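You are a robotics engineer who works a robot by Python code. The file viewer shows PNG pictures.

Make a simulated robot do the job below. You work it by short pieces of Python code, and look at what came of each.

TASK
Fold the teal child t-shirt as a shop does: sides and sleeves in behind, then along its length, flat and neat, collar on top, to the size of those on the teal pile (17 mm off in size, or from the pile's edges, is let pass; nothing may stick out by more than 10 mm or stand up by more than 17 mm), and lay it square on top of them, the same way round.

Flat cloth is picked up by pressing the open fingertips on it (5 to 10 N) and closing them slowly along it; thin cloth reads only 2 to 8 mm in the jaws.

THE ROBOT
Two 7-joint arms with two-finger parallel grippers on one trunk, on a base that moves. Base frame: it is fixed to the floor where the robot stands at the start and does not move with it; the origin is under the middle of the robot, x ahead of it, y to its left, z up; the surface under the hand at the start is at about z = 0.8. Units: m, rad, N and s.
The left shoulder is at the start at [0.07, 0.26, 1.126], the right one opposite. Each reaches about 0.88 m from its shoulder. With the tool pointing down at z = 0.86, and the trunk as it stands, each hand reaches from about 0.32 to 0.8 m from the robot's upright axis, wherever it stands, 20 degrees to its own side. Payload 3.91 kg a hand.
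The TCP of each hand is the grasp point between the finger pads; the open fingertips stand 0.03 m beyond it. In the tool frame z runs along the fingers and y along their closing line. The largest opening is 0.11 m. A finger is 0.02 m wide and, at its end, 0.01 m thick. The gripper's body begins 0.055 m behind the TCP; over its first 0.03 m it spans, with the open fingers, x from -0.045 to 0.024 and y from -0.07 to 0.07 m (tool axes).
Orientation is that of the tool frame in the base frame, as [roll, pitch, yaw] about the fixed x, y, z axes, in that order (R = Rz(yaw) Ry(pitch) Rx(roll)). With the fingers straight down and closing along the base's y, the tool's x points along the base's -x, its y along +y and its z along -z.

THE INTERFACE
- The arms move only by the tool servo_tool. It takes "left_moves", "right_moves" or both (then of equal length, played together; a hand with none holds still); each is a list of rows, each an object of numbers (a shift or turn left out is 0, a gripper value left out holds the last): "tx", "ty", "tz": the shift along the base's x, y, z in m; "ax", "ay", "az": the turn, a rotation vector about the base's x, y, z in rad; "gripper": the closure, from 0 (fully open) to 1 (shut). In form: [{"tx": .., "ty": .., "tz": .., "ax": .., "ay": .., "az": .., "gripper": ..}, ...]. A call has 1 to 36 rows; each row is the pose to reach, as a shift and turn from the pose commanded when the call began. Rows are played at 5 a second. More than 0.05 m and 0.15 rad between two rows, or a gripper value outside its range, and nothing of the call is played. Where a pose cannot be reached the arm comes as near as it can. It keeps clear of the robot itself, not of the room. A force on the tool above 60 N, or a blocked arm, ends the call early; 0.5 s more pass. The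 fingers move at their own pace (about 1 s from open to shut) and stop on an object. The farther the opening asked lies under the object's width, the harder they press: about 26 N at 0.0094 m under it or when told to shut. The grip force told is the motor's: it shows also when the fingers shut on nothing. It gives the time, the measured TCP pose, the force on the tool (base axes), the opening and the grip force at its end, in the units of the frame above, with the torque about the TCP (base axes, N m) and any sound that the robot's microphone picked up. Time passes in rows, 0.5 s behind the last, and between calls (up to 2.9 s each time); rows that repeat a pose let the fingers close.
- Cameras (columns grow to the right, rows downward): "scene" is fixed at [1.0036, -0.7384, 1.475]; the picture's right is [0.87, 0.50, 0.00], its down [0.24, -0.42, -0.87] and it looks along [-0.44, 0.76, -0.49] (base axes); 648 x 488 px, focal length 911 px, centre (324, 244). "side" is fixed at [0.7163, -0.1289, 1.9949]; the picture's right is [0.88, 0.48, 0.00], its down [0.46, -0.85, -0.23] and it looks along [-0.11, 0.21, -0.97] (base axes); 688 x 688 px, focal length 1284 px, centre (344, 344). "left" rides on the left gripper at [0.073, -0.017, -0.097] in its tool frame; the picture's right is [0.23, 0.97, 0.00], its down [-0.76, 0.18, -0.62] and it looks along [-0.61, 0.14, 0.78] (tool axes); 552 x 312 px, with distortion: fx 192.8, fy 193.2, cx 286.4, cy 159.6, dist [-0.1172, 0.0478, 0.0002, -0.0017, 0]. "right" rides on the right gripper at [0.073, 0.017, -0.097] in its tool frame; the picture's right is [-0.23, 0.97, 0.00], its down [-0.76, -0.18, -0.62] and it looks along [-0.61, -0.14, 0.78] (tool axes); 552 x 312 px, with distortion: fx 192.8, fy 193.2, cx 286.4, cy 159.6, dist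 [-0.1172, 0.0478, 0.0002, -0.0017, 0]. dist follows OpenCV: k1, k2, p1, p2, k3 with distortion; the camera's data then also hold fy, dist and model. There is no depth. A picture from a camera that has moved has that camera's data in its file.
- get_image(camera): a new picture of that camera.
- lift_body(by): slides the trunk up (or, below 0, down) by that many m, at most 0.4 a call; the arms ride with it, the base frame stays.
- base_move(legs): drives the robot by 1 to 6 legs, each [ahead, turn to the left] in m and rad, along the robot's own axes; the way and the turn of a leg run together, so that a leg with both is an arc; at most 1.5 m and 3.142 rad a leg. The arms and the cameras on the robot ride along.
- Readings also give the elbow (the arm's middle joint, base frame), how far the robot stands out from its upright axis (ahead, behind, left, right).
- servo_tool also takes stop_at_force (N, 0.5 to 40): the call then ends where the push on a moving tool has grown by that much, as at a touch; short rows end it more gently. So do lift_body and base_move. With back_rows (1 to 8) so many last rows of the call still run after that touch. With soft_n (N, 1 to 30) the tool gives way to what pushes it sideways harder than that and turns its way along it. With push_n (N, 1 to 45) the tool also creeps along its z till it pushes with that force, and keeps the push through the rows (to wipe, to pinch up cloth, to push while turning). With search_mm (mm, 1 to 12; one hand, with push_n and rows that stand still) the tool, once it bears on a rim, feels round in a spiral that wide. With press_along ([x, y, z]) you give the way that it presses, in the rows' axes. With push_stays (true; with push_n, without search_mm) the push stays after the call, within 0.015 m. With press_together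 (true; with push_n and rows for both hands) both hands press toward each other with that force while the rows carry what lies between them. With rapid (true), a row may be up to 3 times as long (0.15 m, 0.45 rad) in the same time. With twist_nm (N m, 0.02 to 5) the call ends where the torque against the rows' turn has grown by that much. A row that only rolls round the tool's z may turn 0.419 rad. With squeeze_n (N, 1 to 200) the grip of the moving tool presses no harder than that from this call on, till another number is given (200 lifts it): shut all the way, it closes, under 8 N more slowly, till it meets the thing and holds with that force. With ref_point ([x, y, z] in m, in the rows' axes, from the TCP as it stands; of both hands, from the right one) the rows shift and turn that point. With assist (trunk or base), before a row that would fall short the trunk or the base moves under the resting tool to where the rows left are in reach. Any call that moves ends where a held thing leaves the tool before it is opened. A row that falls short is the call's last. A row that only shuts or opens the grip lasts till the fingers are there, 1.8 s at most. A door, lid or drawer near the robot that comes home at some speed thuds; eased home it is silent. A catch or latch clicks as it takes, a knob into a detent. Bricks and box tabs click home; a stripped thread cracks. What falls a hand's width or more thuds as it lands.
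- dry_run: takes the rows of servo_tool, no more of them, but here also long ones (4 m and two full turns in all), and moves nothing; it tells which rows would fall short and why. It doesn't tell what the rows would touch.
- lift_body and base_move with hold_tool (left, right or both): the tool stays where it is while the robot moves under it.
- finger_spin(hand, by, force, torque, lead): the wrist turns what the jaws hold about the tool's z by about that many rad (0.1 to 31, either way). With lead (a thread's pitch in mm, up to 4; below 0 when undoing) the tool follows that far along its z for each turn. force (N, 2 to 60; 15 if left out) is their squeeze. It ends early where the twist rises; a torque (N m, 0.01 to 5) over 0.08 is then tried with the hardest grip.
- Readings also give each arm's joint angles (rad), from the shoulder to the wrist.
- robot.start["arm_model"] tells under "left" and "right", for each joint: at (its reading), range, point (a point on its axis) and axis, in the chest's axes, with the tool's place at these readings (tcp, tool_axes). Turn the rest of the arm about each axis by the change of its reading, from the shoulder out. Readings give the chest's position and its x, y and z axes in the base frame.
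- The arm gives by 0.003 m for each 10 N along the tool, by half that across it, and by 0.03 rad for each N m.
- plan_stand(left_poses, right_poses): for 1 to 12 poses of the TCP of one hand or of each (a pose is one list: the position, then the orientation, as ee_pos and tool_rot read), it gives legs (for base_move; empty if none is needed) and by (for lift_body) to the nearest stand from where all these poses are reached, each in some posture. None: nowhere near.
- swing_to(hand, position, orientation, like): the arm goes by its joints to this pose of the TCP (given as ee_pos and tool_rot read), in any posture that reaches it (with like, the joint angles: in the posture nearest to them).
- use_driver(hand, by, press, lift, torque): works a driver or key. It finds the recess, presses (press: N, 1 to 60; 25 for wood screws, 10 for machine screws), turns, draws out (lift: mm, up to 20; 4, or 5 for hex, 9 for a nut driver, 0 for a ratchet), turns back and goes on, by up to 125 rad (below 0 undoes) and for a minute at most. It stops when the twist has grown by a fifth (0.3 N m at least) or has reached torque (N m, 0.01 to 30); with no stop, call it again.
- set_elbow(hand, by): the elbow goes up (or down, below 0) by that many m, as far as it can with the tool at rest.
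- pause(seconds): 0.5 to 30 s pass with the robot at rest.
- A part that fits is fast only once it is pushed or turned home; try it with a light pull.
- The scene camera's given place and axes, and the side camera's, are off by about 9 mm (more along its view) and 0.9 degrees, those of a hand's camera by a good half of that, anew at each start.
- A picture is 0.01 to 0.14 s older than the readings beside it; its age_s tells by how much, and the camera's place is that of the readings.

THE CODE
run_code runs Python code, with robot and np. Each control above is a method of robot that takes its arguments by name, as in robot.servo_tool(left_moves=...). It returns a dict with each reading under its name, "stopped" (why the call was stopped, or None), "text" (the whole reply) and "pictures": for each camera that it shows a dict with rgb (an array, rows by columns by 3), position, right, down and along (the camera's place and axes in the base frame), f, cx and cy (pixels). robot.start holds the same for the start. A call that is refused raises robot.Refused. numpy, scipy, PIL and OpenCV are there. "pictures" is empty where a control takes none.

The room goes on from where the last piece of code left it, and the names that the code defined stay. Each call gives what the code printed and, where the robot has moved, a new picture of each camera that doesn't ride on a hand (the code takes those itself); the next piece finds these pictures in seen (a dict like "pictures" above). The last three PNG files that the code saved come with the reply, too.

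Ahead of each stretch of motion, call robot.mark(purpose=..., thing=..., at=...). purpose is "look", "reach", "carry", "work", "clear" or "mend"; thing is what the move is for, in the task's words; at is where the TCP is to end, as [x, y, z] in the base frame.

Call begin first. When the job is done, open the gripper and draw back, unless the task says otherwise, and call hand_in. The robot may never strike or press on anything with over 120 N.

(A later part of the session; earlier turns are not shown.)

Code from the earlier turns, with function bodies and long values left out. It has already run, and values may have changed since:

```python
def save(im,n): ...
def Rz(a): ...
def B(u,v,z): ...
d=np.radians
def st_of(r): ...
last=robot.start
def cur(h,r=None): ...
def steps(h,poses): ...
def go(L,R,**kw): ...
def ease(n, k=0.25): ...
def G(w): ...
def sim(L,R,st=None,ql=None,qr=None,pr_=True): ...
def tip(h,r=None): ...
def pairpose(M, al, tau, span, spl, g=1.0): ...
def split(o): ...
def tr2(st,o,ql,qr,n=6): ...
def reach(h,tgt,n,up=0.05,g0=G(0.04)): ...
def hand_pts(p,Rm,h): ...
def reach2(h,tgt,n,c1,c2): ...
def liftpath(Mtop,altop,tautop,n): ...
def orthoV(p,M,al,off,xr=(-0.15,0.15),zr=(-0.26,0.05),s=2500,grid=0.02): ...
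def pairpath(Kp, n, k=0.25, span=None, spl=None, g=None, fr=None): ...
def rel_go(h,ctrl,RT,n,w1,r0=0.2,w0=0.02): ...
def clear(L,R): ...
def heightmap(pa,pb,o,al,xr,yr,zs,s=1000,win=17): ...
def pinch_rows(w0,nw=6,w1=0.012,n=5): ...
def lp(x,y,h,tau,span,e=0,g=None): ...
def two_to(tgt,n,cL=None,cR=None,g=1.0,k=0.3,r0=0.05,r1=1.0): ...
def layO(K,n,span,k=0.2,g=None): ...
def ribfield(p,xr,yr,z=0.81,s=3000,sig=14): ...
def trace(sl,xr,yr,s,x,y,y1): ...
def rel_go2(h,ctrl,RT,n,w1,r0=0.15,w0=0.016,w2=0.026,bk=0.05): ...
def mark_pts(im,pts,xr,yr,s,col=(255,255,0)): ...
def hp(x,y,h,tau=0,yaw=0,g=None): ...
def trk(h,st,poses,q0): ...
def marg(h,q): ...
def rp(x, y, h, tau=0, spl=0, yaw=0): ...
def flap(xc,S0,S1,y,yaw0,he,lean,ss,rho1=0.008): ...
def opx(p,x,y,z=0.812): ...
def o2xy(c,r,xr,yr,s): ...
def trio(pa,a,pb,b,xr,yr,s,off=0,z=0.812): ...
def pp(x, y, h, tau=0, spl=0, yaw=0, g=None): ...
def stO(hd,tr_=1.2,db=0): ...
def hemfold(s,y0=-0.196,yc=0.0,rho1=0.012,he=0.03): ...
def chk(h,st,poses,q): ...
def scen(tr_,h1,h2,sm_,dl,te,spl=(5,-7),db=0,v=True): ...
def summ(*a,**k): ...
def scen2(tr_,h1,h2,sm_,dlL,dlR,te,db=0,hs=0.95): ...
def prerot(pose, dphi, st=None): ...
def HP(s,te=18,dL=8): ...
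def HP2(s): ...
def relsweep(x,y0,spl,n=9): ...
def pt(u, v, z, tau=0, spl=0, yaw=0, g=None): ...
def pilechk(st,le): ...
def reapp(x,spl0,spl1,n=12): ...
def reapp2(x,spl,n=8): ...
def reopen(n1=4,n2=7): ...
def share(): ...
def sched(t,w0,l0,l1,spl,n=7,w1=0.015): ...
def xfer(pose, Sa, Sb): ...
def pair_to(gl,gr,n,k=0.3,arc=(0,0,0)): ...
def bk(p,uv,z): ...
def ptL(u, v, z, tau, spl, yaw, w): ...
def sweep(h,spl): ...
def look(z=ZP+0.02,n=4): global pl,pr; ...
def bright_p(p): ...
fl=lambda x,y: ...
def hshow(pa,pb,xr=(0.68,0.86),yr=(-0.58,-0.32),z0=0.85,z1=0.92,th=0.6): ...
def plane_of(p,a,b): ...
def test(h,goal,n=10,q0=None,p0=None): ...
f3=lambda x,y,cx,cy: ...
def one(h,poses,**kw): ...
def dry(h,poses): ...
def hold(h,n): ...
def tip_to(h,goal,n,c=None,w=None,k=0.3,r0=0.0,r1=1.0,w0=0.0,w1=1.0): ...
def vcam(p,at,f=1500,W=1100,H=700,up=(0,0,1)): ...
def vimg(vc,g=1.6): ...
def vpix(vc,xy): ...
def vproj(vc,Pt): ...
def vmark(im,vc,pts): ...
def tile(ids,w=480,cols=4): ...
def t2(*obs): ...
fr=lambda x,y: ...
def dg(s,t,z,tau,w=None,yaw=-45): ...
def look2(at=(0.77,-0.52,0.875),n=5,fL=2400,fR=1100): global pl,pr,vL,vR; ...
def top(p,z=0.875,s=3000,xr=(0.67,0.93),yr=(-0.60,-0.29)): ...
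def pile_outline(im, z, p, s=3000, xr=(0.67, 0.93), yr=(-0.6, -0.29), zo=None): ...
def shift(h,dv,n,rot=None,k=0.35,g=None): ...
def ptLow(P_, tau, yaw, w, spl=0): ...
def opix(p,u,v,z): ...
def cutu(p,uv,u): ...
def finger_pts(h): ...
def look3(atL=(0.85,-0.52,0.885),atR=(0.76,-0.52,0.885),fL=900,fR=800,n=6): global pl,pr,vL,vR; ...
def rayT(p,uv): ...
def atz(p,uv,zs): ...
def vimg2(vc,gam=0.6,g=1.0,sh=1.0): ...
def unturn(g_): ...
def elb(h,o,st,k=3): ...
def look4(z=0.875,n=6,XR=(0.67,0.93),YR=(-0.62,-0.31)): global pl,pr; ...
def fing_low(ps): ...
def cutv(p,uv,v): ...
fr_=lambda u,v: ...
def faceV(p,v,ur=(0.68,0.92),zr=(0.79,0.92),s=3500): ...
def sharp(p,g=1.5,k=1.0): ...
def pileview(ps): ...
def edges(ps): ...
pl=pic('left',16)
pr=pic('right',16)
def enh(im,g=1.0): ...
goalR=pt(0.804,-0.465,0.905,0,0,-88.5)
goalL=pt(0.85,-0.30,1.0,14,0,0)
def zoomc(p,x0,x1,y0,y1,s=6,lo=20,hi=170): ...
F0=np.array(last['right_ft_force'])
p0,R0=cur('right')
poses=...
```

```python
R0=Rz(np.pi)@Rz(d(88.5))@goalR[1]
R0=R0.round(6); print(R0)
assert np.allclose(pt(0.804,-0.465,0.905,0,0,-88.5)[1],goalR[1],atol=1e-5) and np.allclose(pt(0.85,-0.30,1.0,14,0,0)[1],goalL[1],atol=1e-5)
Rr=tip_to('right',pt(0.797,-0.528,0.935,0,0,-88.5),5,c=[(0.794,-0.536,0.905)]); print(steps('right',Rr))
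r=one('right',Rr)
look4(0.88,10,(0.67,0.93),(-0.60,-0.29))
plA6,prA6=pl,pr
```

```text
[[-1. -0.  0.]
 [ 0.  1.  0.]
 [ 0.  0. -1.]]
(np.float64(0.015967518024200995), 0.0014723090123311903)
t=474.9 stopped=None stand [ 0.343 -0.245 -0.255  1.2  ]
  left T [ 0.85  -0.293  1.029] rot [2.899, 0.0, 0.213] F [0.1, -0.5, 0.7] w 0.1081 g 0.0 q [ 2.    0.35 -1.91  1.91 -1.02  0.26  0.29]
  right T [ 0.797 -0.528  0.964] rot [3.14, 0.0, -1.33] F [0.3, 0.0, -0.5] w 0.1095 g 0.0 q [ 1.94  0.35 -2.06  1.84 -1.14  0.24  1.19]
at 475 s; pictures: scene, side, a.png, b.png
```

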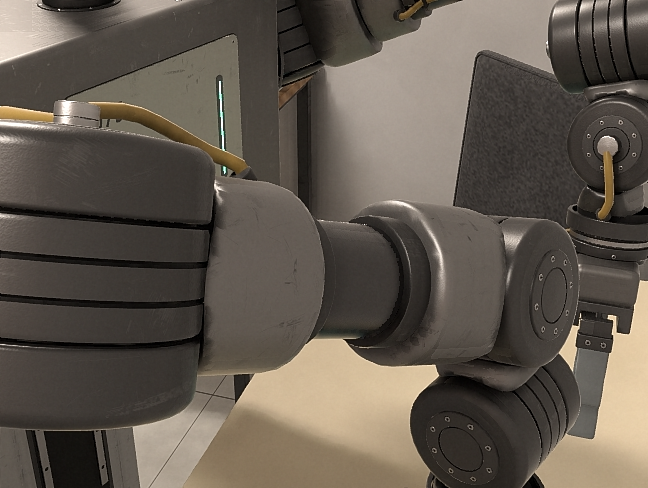

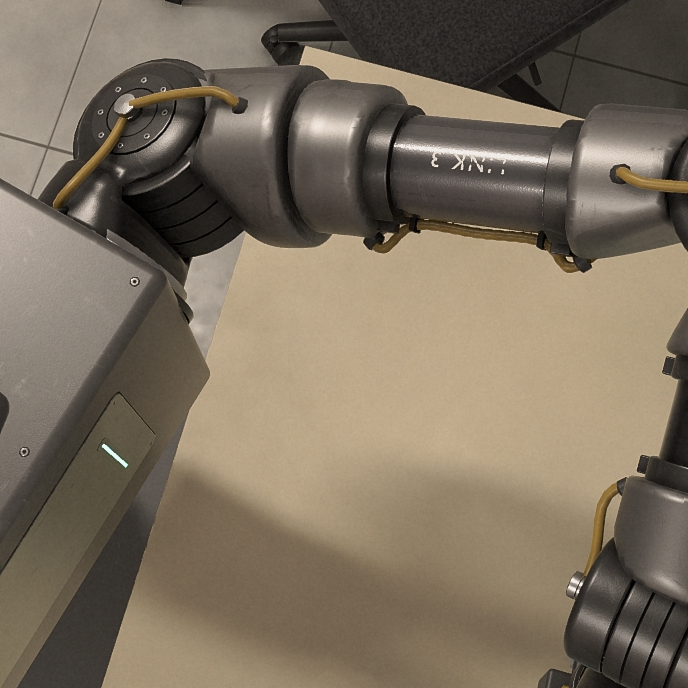

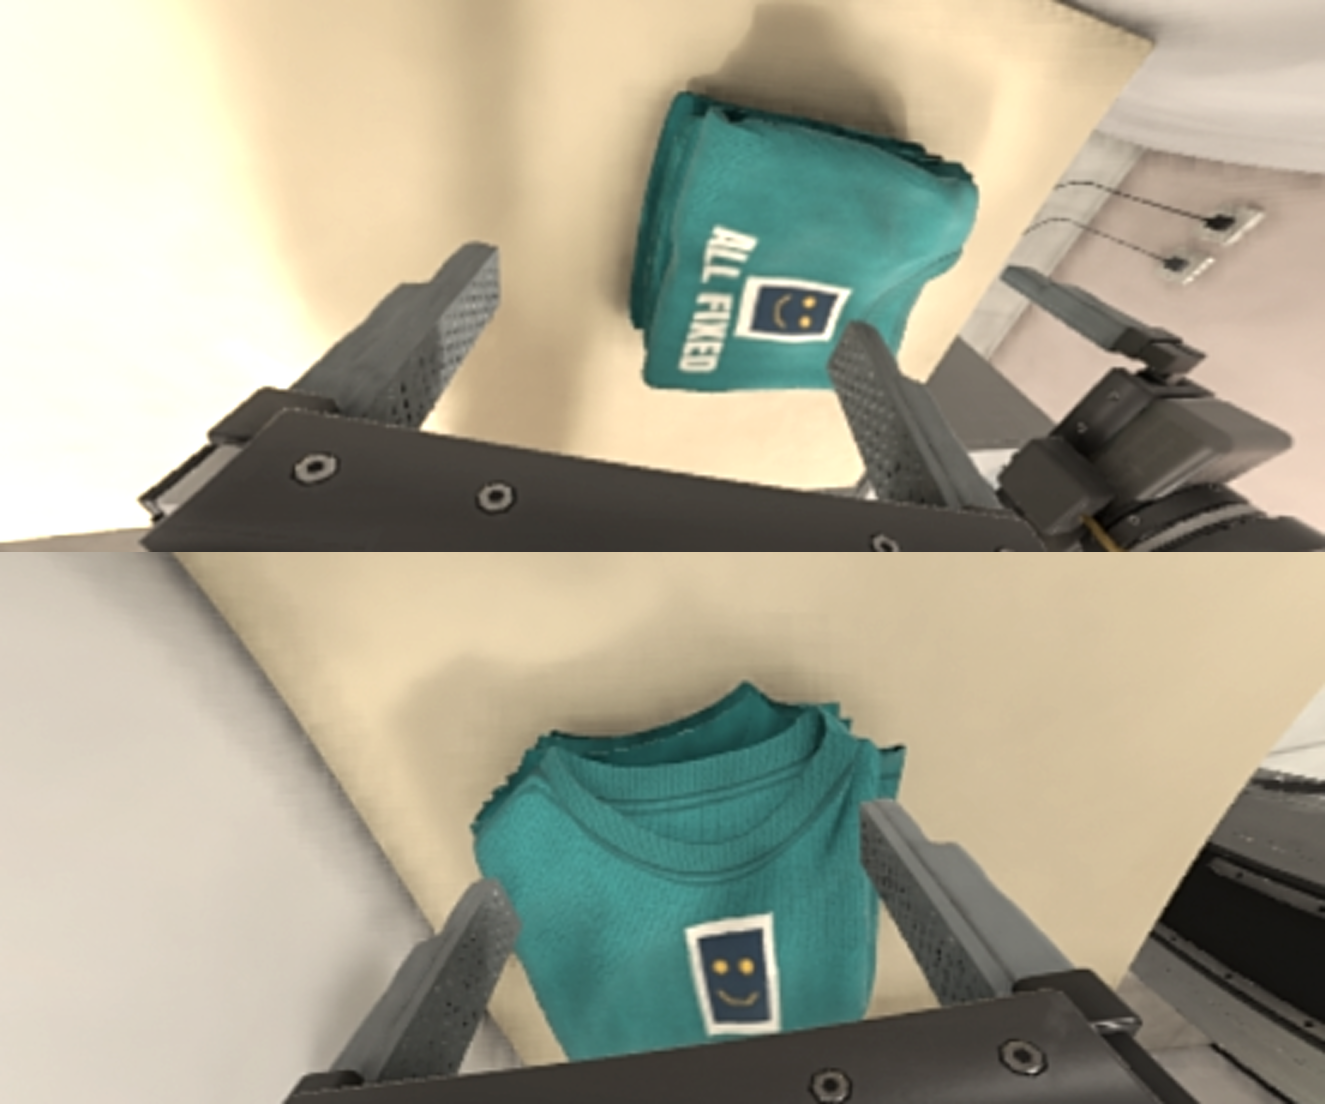

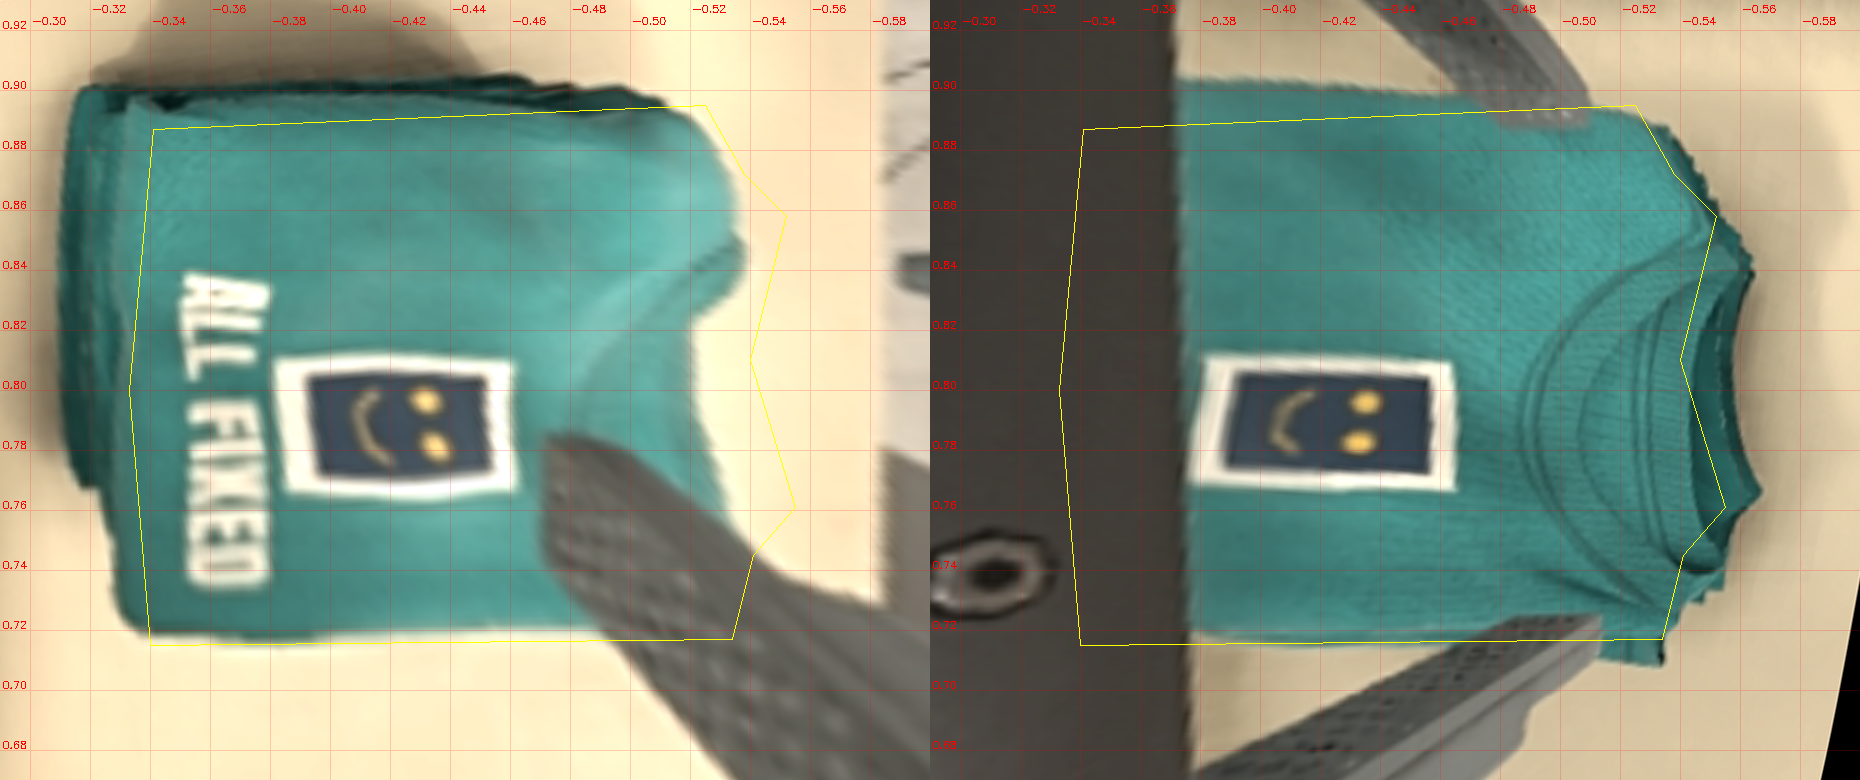

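```python
save(hshow(plA6,prA6,(0.69,0.92),(-0.57,-0.31),0.86,0.91,0.5),'b.png')
save(zoomc(prA6,185,395,40,215,6,20,150),'a.png')
save(zoomc(plA6,250,420,25,175,7,20,190),'c.png')
```

```text
at 475 s; pictures: b.png, a.png, c.png
```

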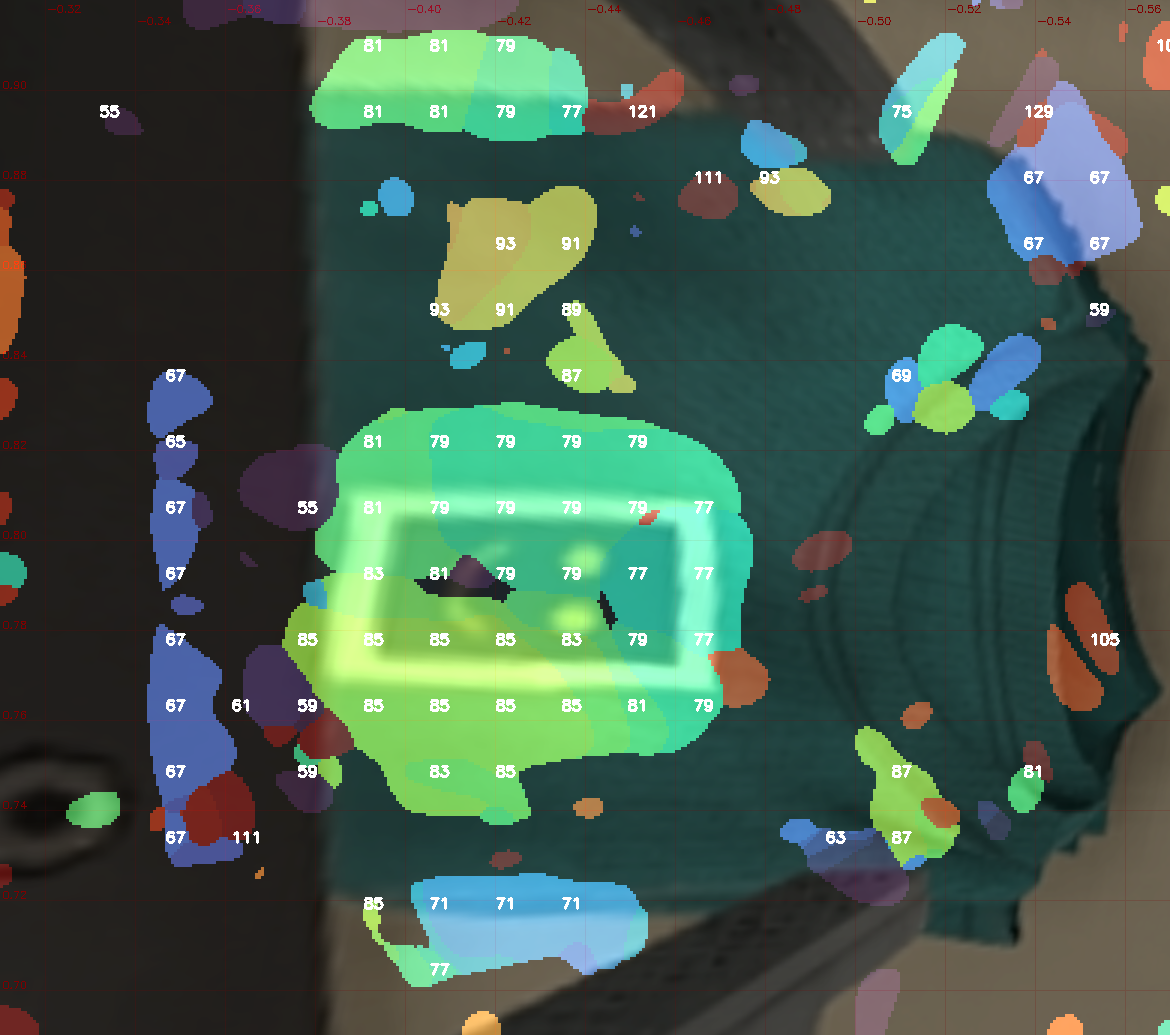

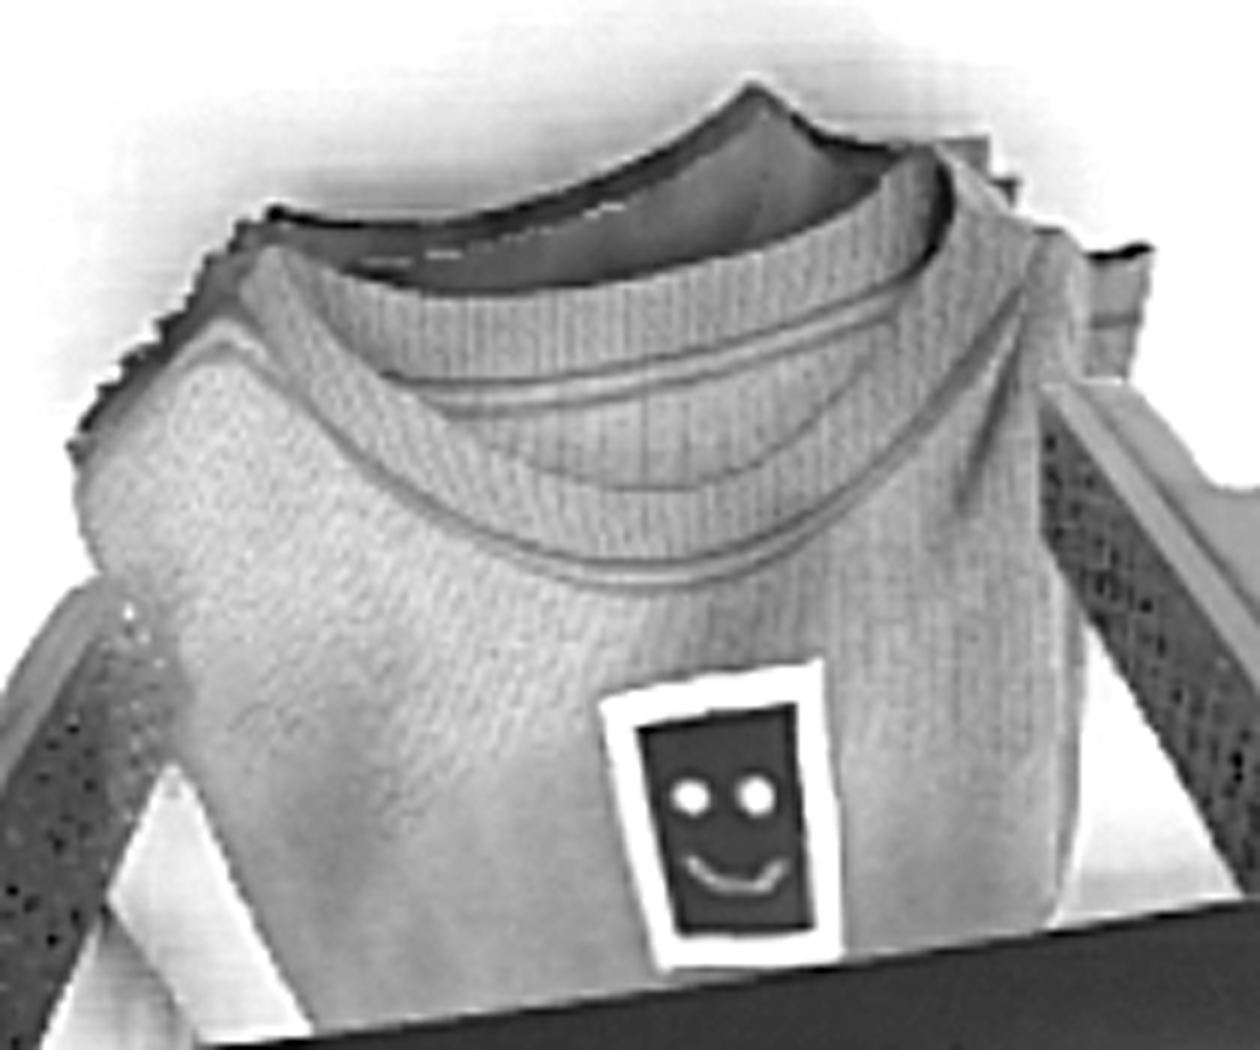

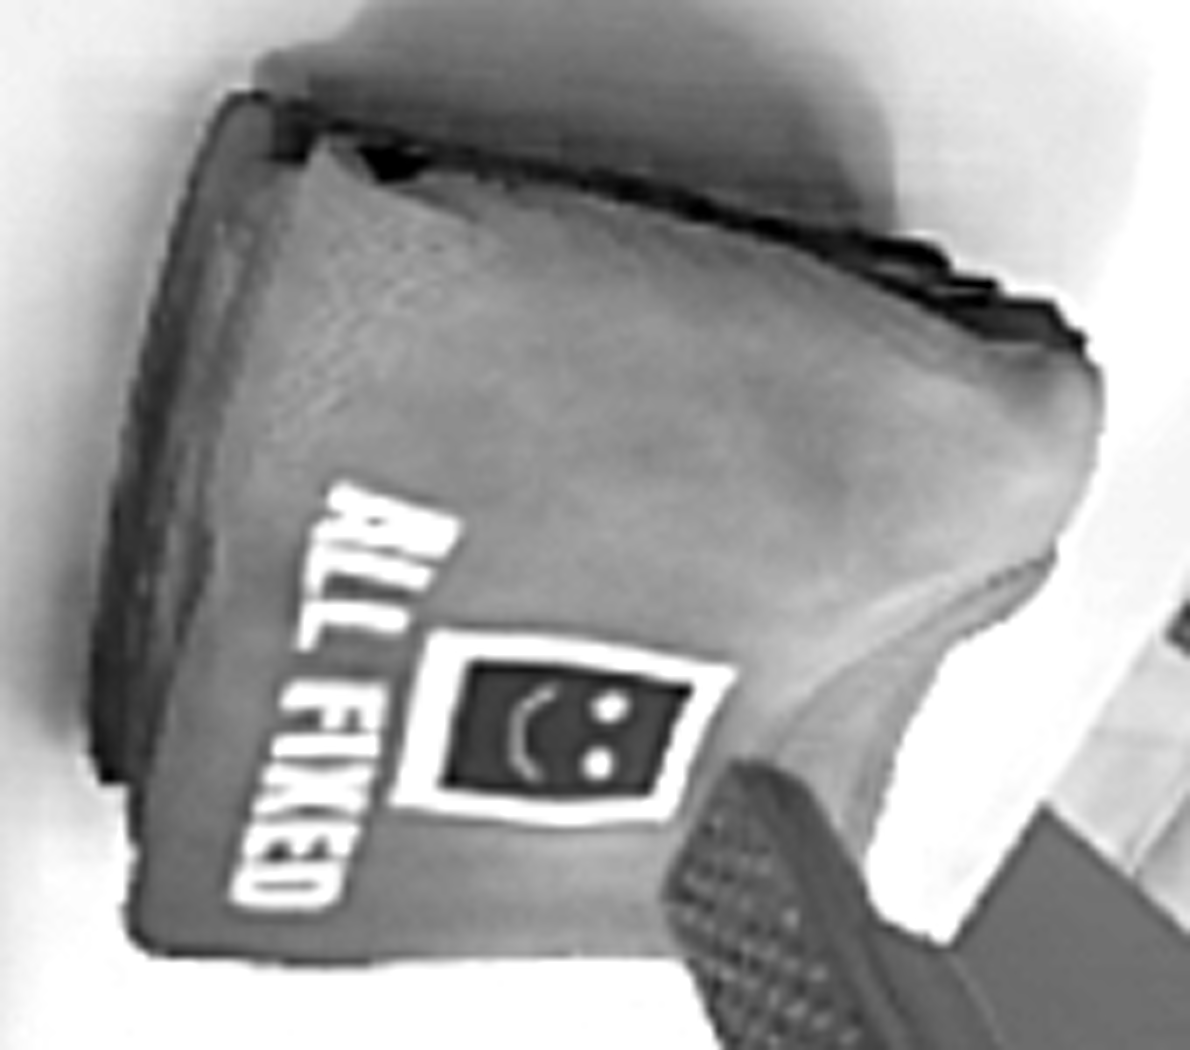

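```python
gL=pt(0.874,-0.400,0.935,3,0,0); gR=pt(0.70,-0.522,0.925,0,0,-88.5)
Lr=tip_to('left',gL,7,c=[(0.86,-0.33,0.99)],w=0.10); Rr=tip_to('right',gR,7,c=[(0.74,-0.54,0.945)],w=0.0)
print(steps('left',Lr),steps('right',Rr)); print(clear(Lr,Rr)); sa,sb=sim(Lr,Rr)
print(max(hand_pts(x[0],x[1],'left')[:,0].max() for x in Lr))
print(elb('left',sa,st_of(last)))
```

```text
(np.float64(0.02784990611693397), 0.03586214341244747) (np.float64(0.0196079387926504), 0.0003004376348954376)
[0.133, 0.125, 0.117, 0.104, 0.089, 0.085, 0.086]
Lerr 0.0 Rerr 0.0 armdist 0.214 q end [ 1.86 -0.08 -1.99  1.35 -1.14  0.37  0.14] [ 1.93  0.44 -2.01  2.24 -1.16  0.09  1.46]
0.974
[[ 0.83  -0.003  1.338]
 [ 0.831 -0.023  1.336]
 [ 0.83  -0.05   1.332]
 [ 0.828 -0.081  1.325]
 [ 0.823 -0.115  1.314]
 [ 0.816 -0.146  1.301]
 [ 0.813 -0.159  1.294]]
at 475 s; pictures: none, as the robot has not moved
```

```python
robot.mark(purpose='reach',thing='far side and near hem corner of the folded teal t-shirt, to pat and tidy them',at=B(0.874,-0.40,0.965).tolist())
r=go(Lr,Rr)
look4(0.88,10,(0.67,0.93),(-0.60,-0.29))
plA7,prA7=pl,pr
```

```text
t=477.0 stopped=None stand [ 0.343 -0.245 -0.255  1.201]
  left T [ 0.874 -0.399  0.965] rot [3.091, 0.0, 0.211] F [0.1, 0.1, 0.7] w 0.1011 g 0.0 q [ 1.89 -0.09 -2.04  1.37 -1.08  0.4   0.18]
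  right T [ 0.7   -0.522  0.955] rot [3.14, -0.004, -1.33] F [0.5, -0.3, -0.5] w 0.0 g 18.9 q [ 1.95  0.43 -2.03  2.24 -1.13  0.09  1.47]
at 477 s; pictures: scene, side, a.png, b.png
```

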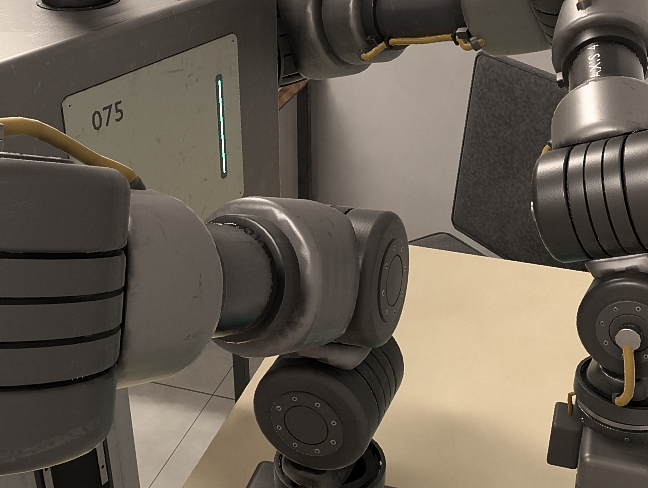

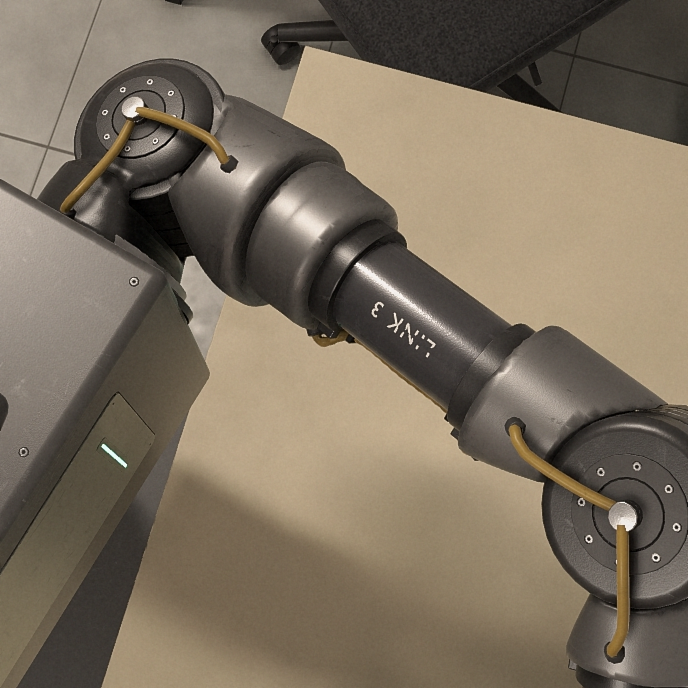

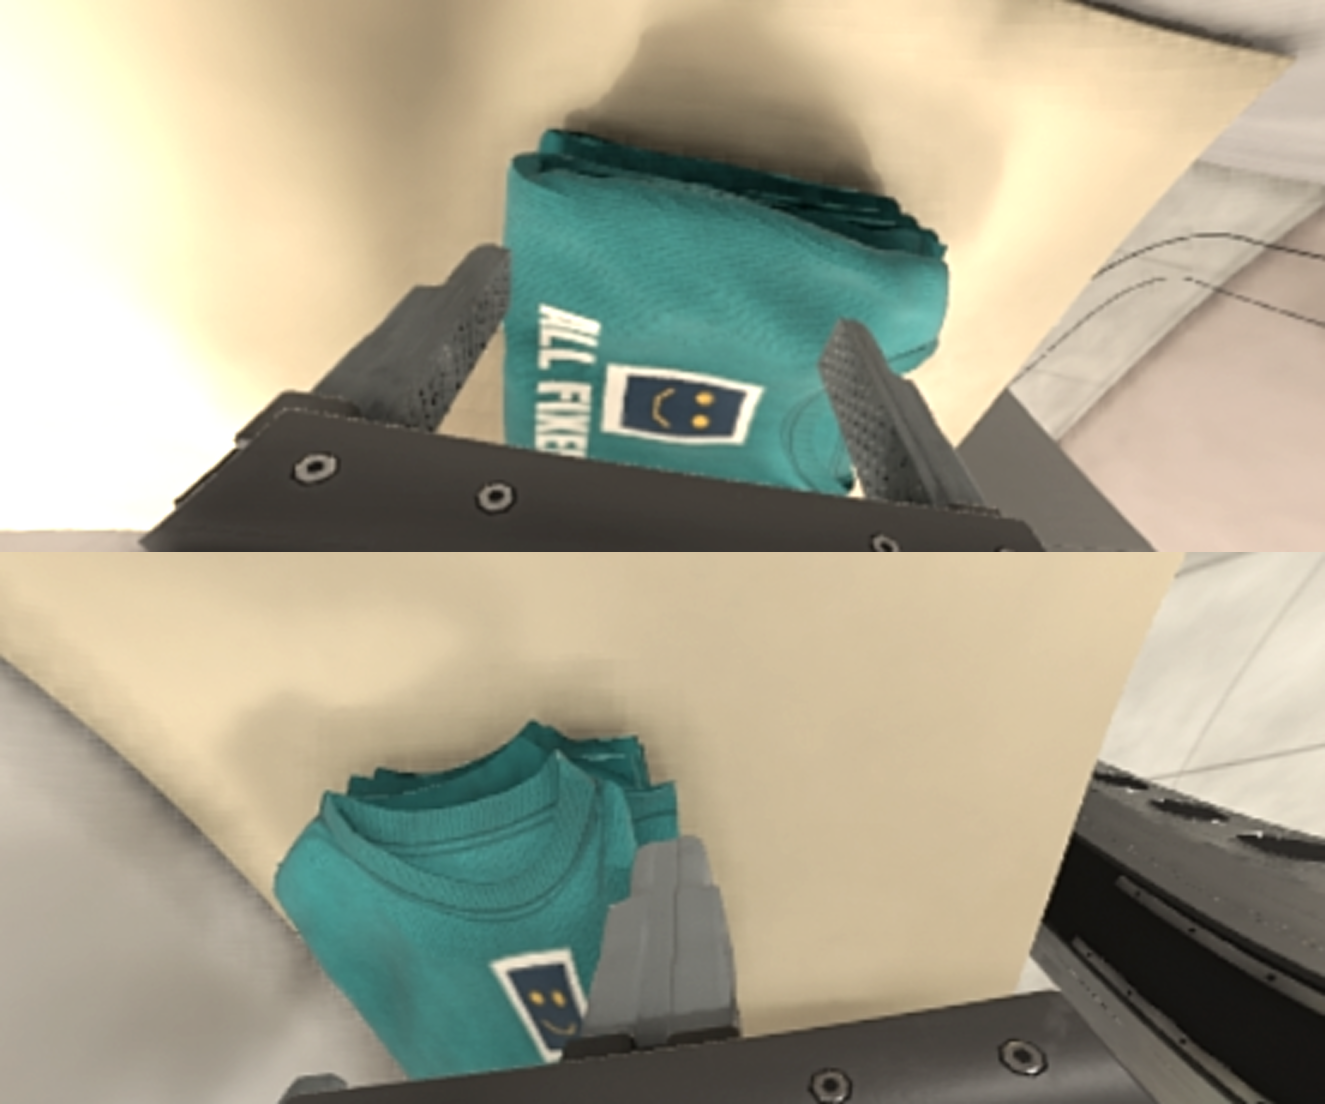

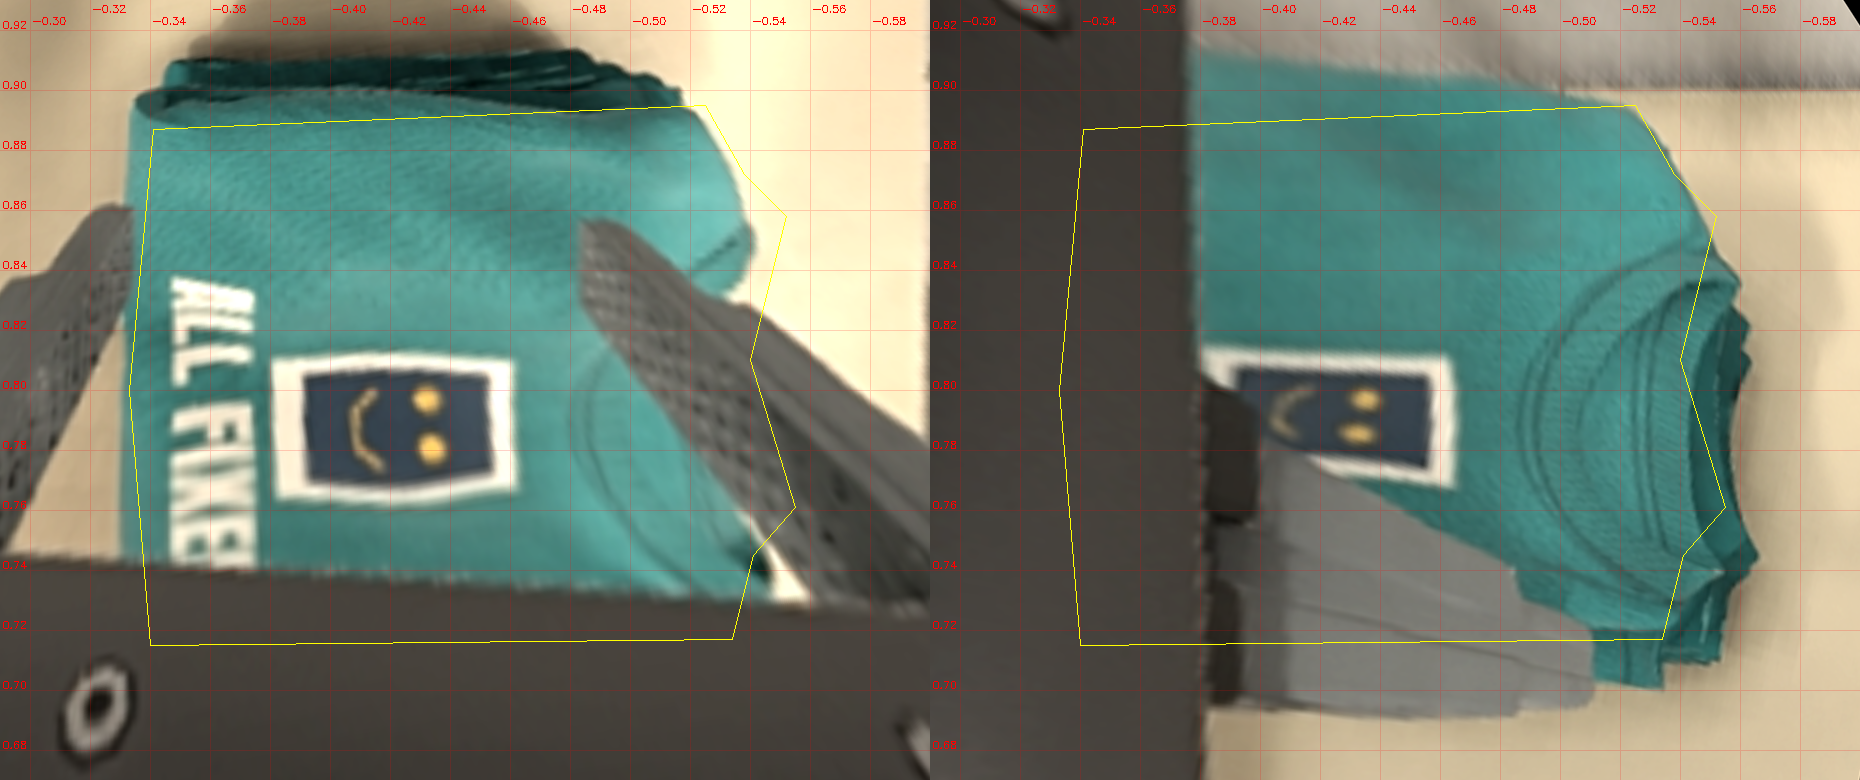

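```python
save(zoomc(prA7,205,305,55,155,11,20,150),'a.png')
save(zoomc(prA6,300,400,45,145,11,20,150),'b.png')
save(hshow(prA6,prA7,(0.69,0.92),(-0.57,-0.37),0.86,0.91,0.5),'c.png')
```

```text
at 477 s; pictures: a.png, b.png, c.png
```

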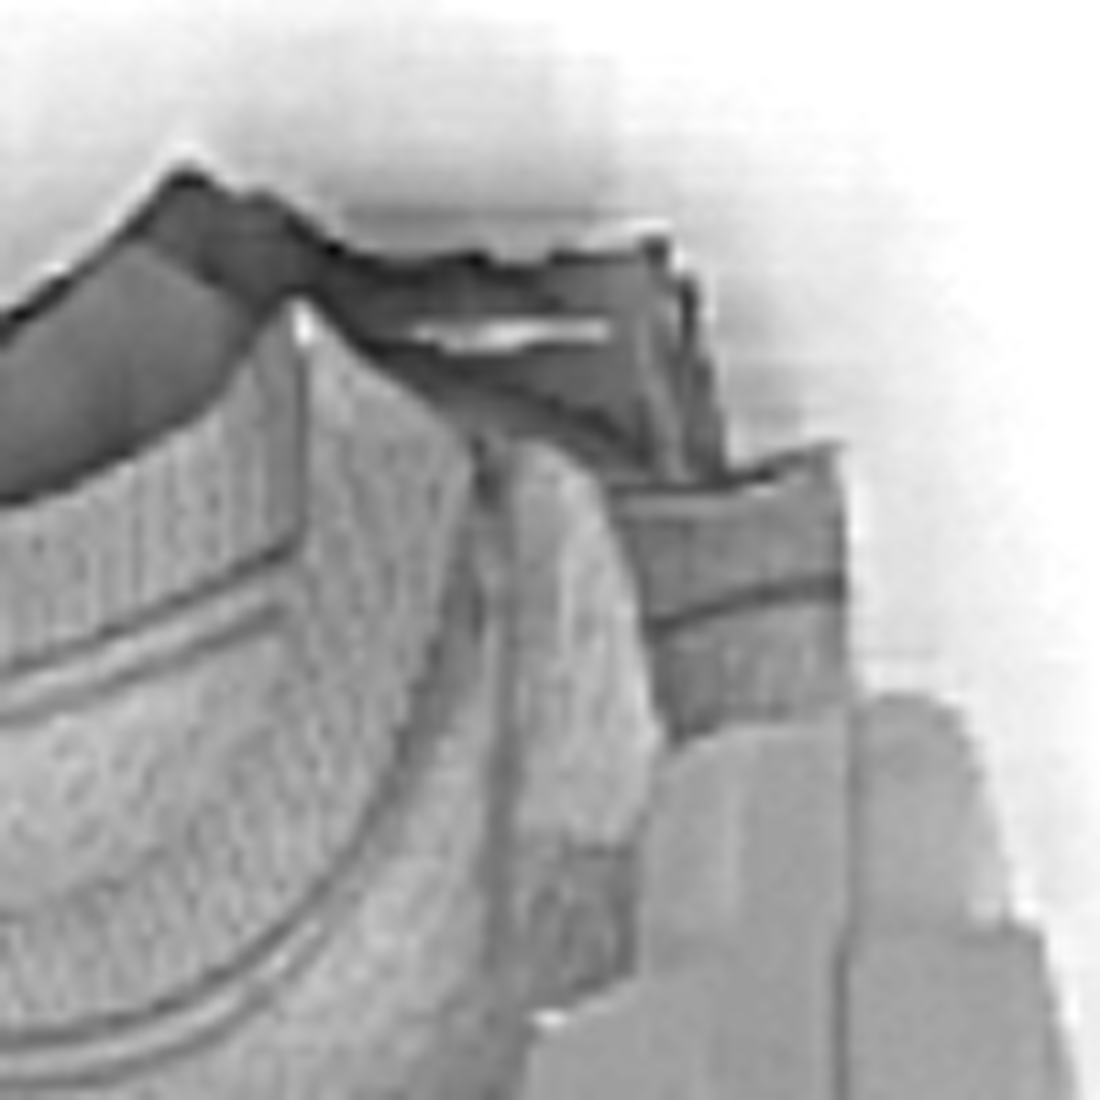

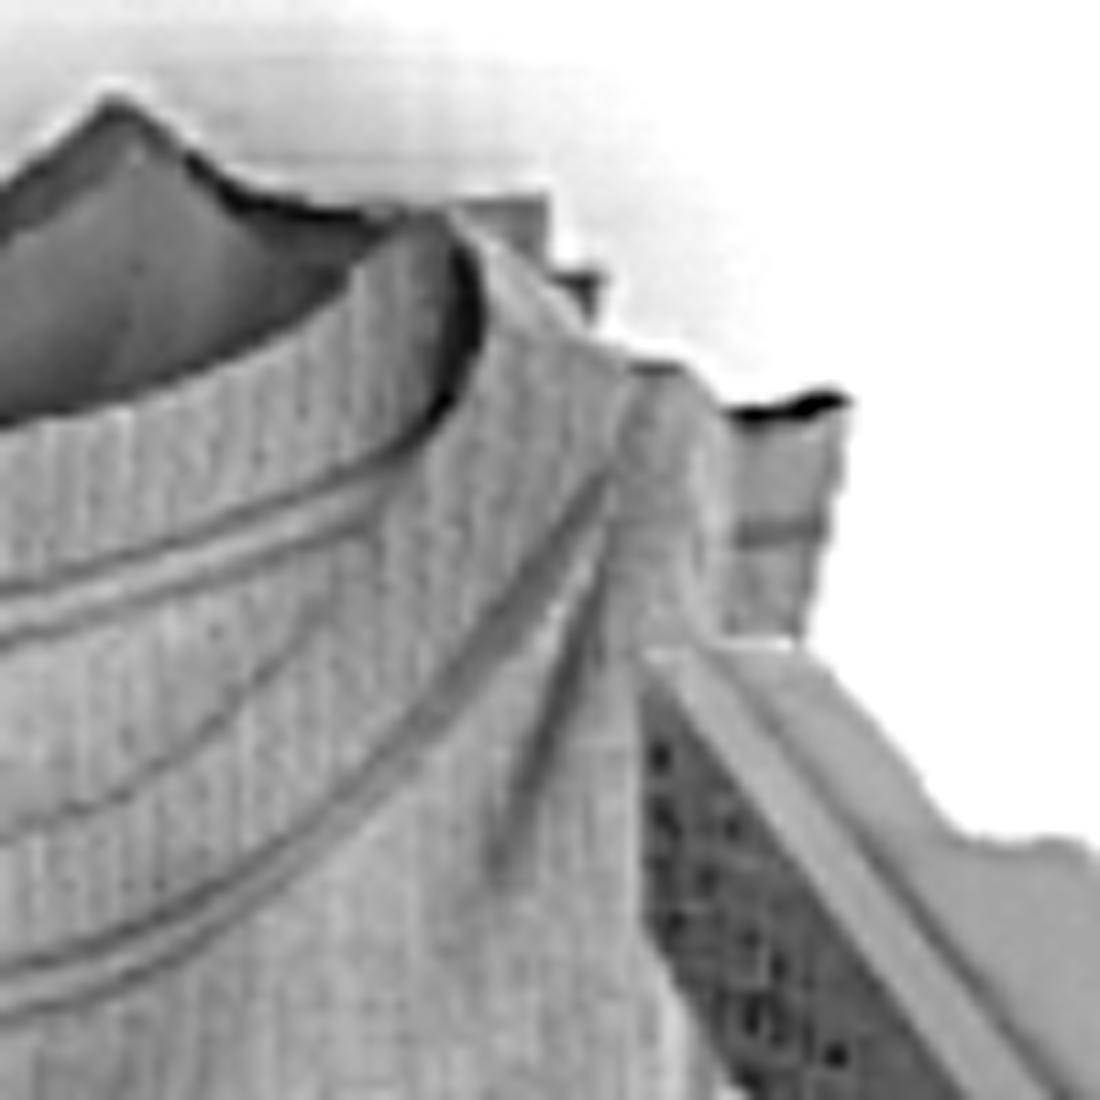

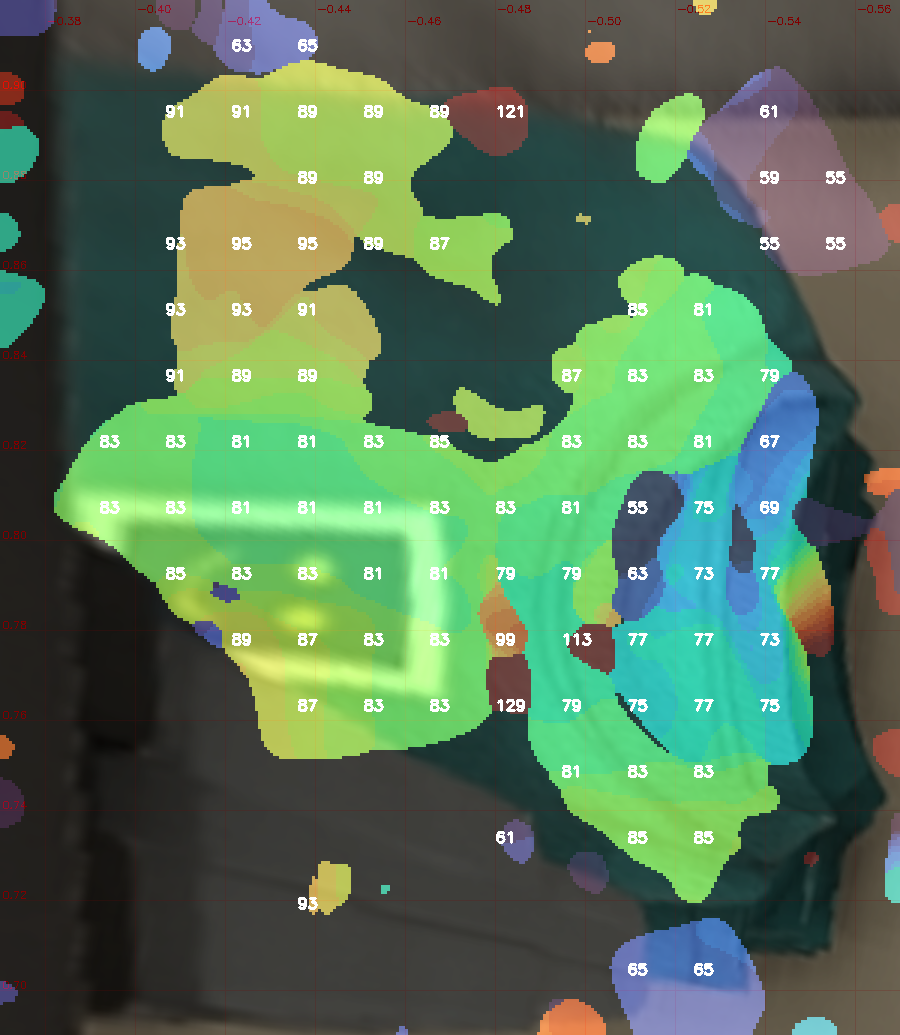

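```python
def zp(x,y,x0,y0,s): return np.array([x0+(x+0.5)/s-0.5,y0+(y+0.5)/s-0.5])
A7=lambda x,y:(prA7,zp(x,y,205,55,11)); A6=lambda x,y:(prA6,zp(x,y,300,45,11))
for n,p7,p6 in [('hem corner',(842,445),(852,400)),('hem stitch edge',(846,585),(828,530)),('near collar tip',(300,300),(445,208)),('collar base',(475,450),(630,375)),('shoulder top',(540,443),(675,365)),('shoulder corner',(605,485),(722,415)),('pile bottom corner',(668,238),(548,198)),('pile mid corner',(697,272),(603,272)),('pile top collar tip',(145,240),(140,145)),('pile bottom collar tip',(185,165),(118,92))]:
    print(n,t2(A7(*p7),A6(*p6)))
save(hshow(plA6,plA7,(0.72,0.92),(-0.55,-0.31),0.86,0.91,0.5),'a.png')
save(zoomc(plA7,200,410,40,170,6,10,190),'b.png')
```

```text
hem corner (array([ 0.701, -0.528,  0.864]), [0.0, -0.0])
hem stitch edge (array([ 0.704, -0.516,  0.866]), [-0.0, -0.0])
near collar tip (array([ 0.741, -0.554,  0.876]), [-0.0, -0.0])
collar base (array([ 0.728, -0.541,  0.885]), [0.1, -0.0])
shoulder top (array([ 0.724, -0.54 ,  0.882]), [0.0, -0.0])
shoulder corner (array([ 0.719, -0.535,  0.881]), [0.0, -0.0])
pile bottom corner (array([ 0.718, -0.54 ,  0.823]), [-0.0, -0.0])
pile mid corner (array([ 0.715, -0.536,  0.832]), [0.2, -0.0])
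pile top collar tip (array([ 0.762, -0.556,  0.848]), [-0.2, 0.1])
pile bottom collar tip (array([ 0.762, -0.559,  0.831]), [-0.1, 0.0])
at 477 s; pictures: a.png, b.png
```

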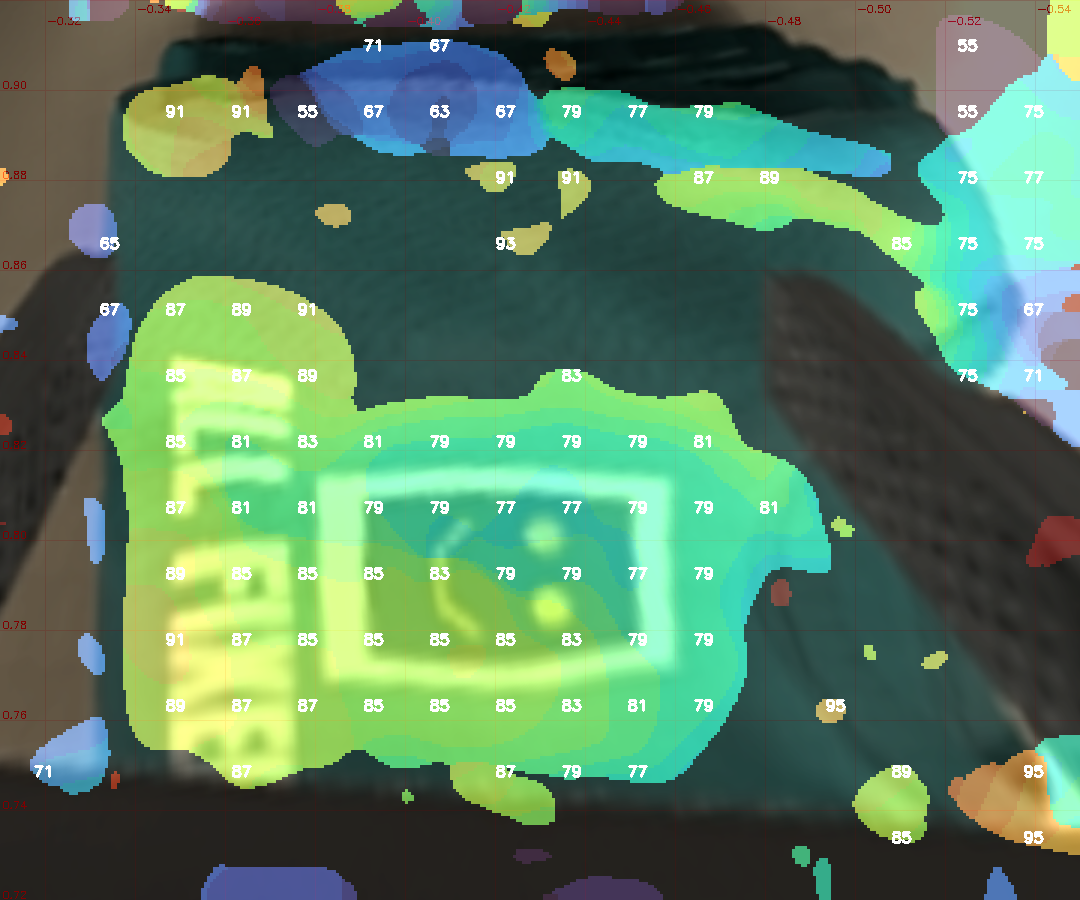

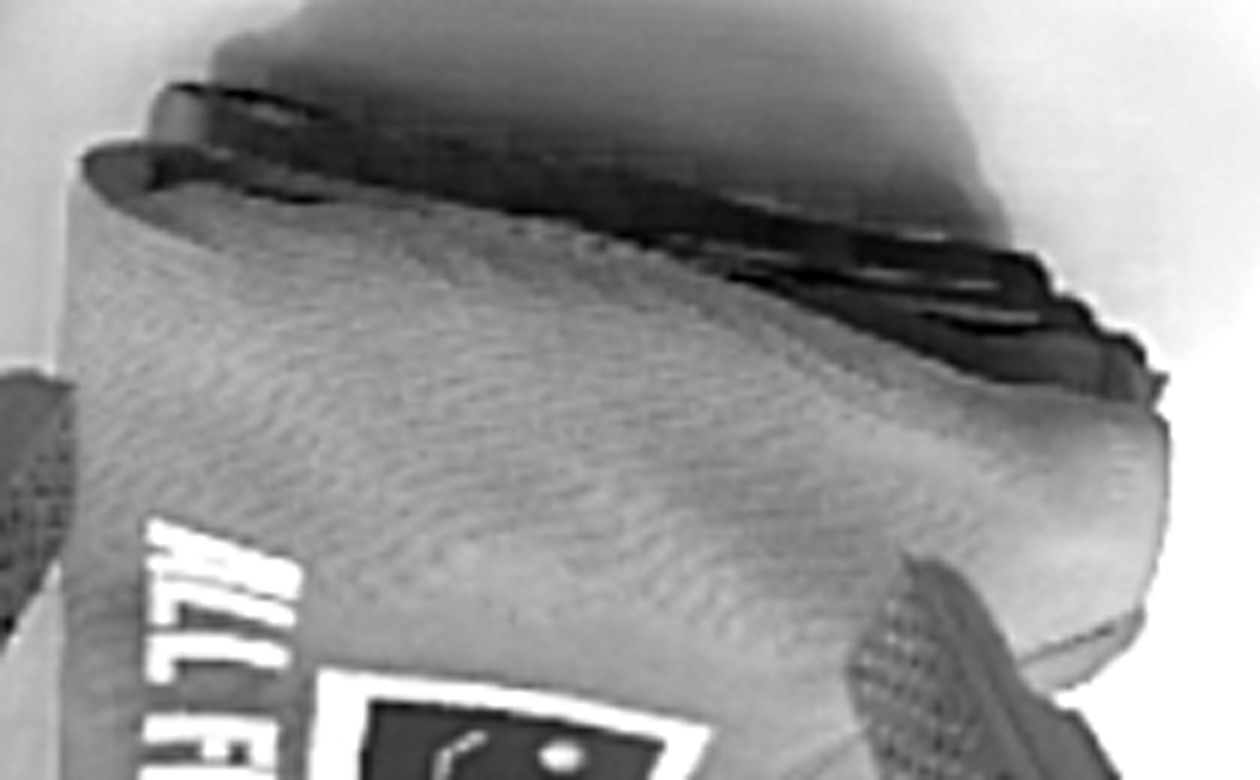

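```python
Rv=cur('right')[1]
def P_(u,v,z,g=None,Rm=None):
    Rm=Rv if Rm is None else Rm; return (np.array([u,v,z])-Rm[:,2]*0.03,Rm,g)
robot.mark(purpose='work',thing='hem corner of the folded teal t-shirt: tuck it in under the shoulder',at=B(0.703,-0.518,0.897).tolist())
path=[(0.696,-0.521,0.917),(0.690,-0.520,0.900),(0.686,-0.519,0.880),(0.685,-0.518,0.865),(0.686,-0.518,0.858),(0.689,-0.518,0.857),(0.693,-0.518,0.858),(0.697,-0.518,0.861),(0.700,-0.518,0.864),(0.702,-0.518,0.8665),(0.704,-0.518,0.8675)]
F0=np.array(last['right_ft_force'])
r=one('right',[P_(*x) for x in path])
print(tip('right'),np.array(last['right_ft_force'])-F0)
look4(0.872,8,(0.67,0.93),(-0.60,-0.29))
plA8,prA8=pl,pr
save(zoomc(prA8,180,330,60,170,8,20,150),'c.png')
```

```text
t=479.4 stopped=None stand [ 0.343 -0.245 -0.255  1.201]
  left T [ 0.874 -0.399  0.965] rot [3.091, -0.002, 0.211] F [0.1, -0.3, 0.7] w 0.1011 g 0.0 q [ 1.89 -0.09 -2.04  1.37 -1.08  0.39  0.18]
  right T [ 0.704 -0.518  0.897] rot [3.138, -0.004, -1.33] F [0.2, -0.5, -0.6] w 0.0 g 19.6 q [ 1.81  0.4  -2.09  2.18 -1.1  -0.04  1.43]
[ 0.704 -0.519  0.867] [-0.3 -0.2 -0.1]
at 480 s; pictures: scene, side, a.png, b.png, c.png
```

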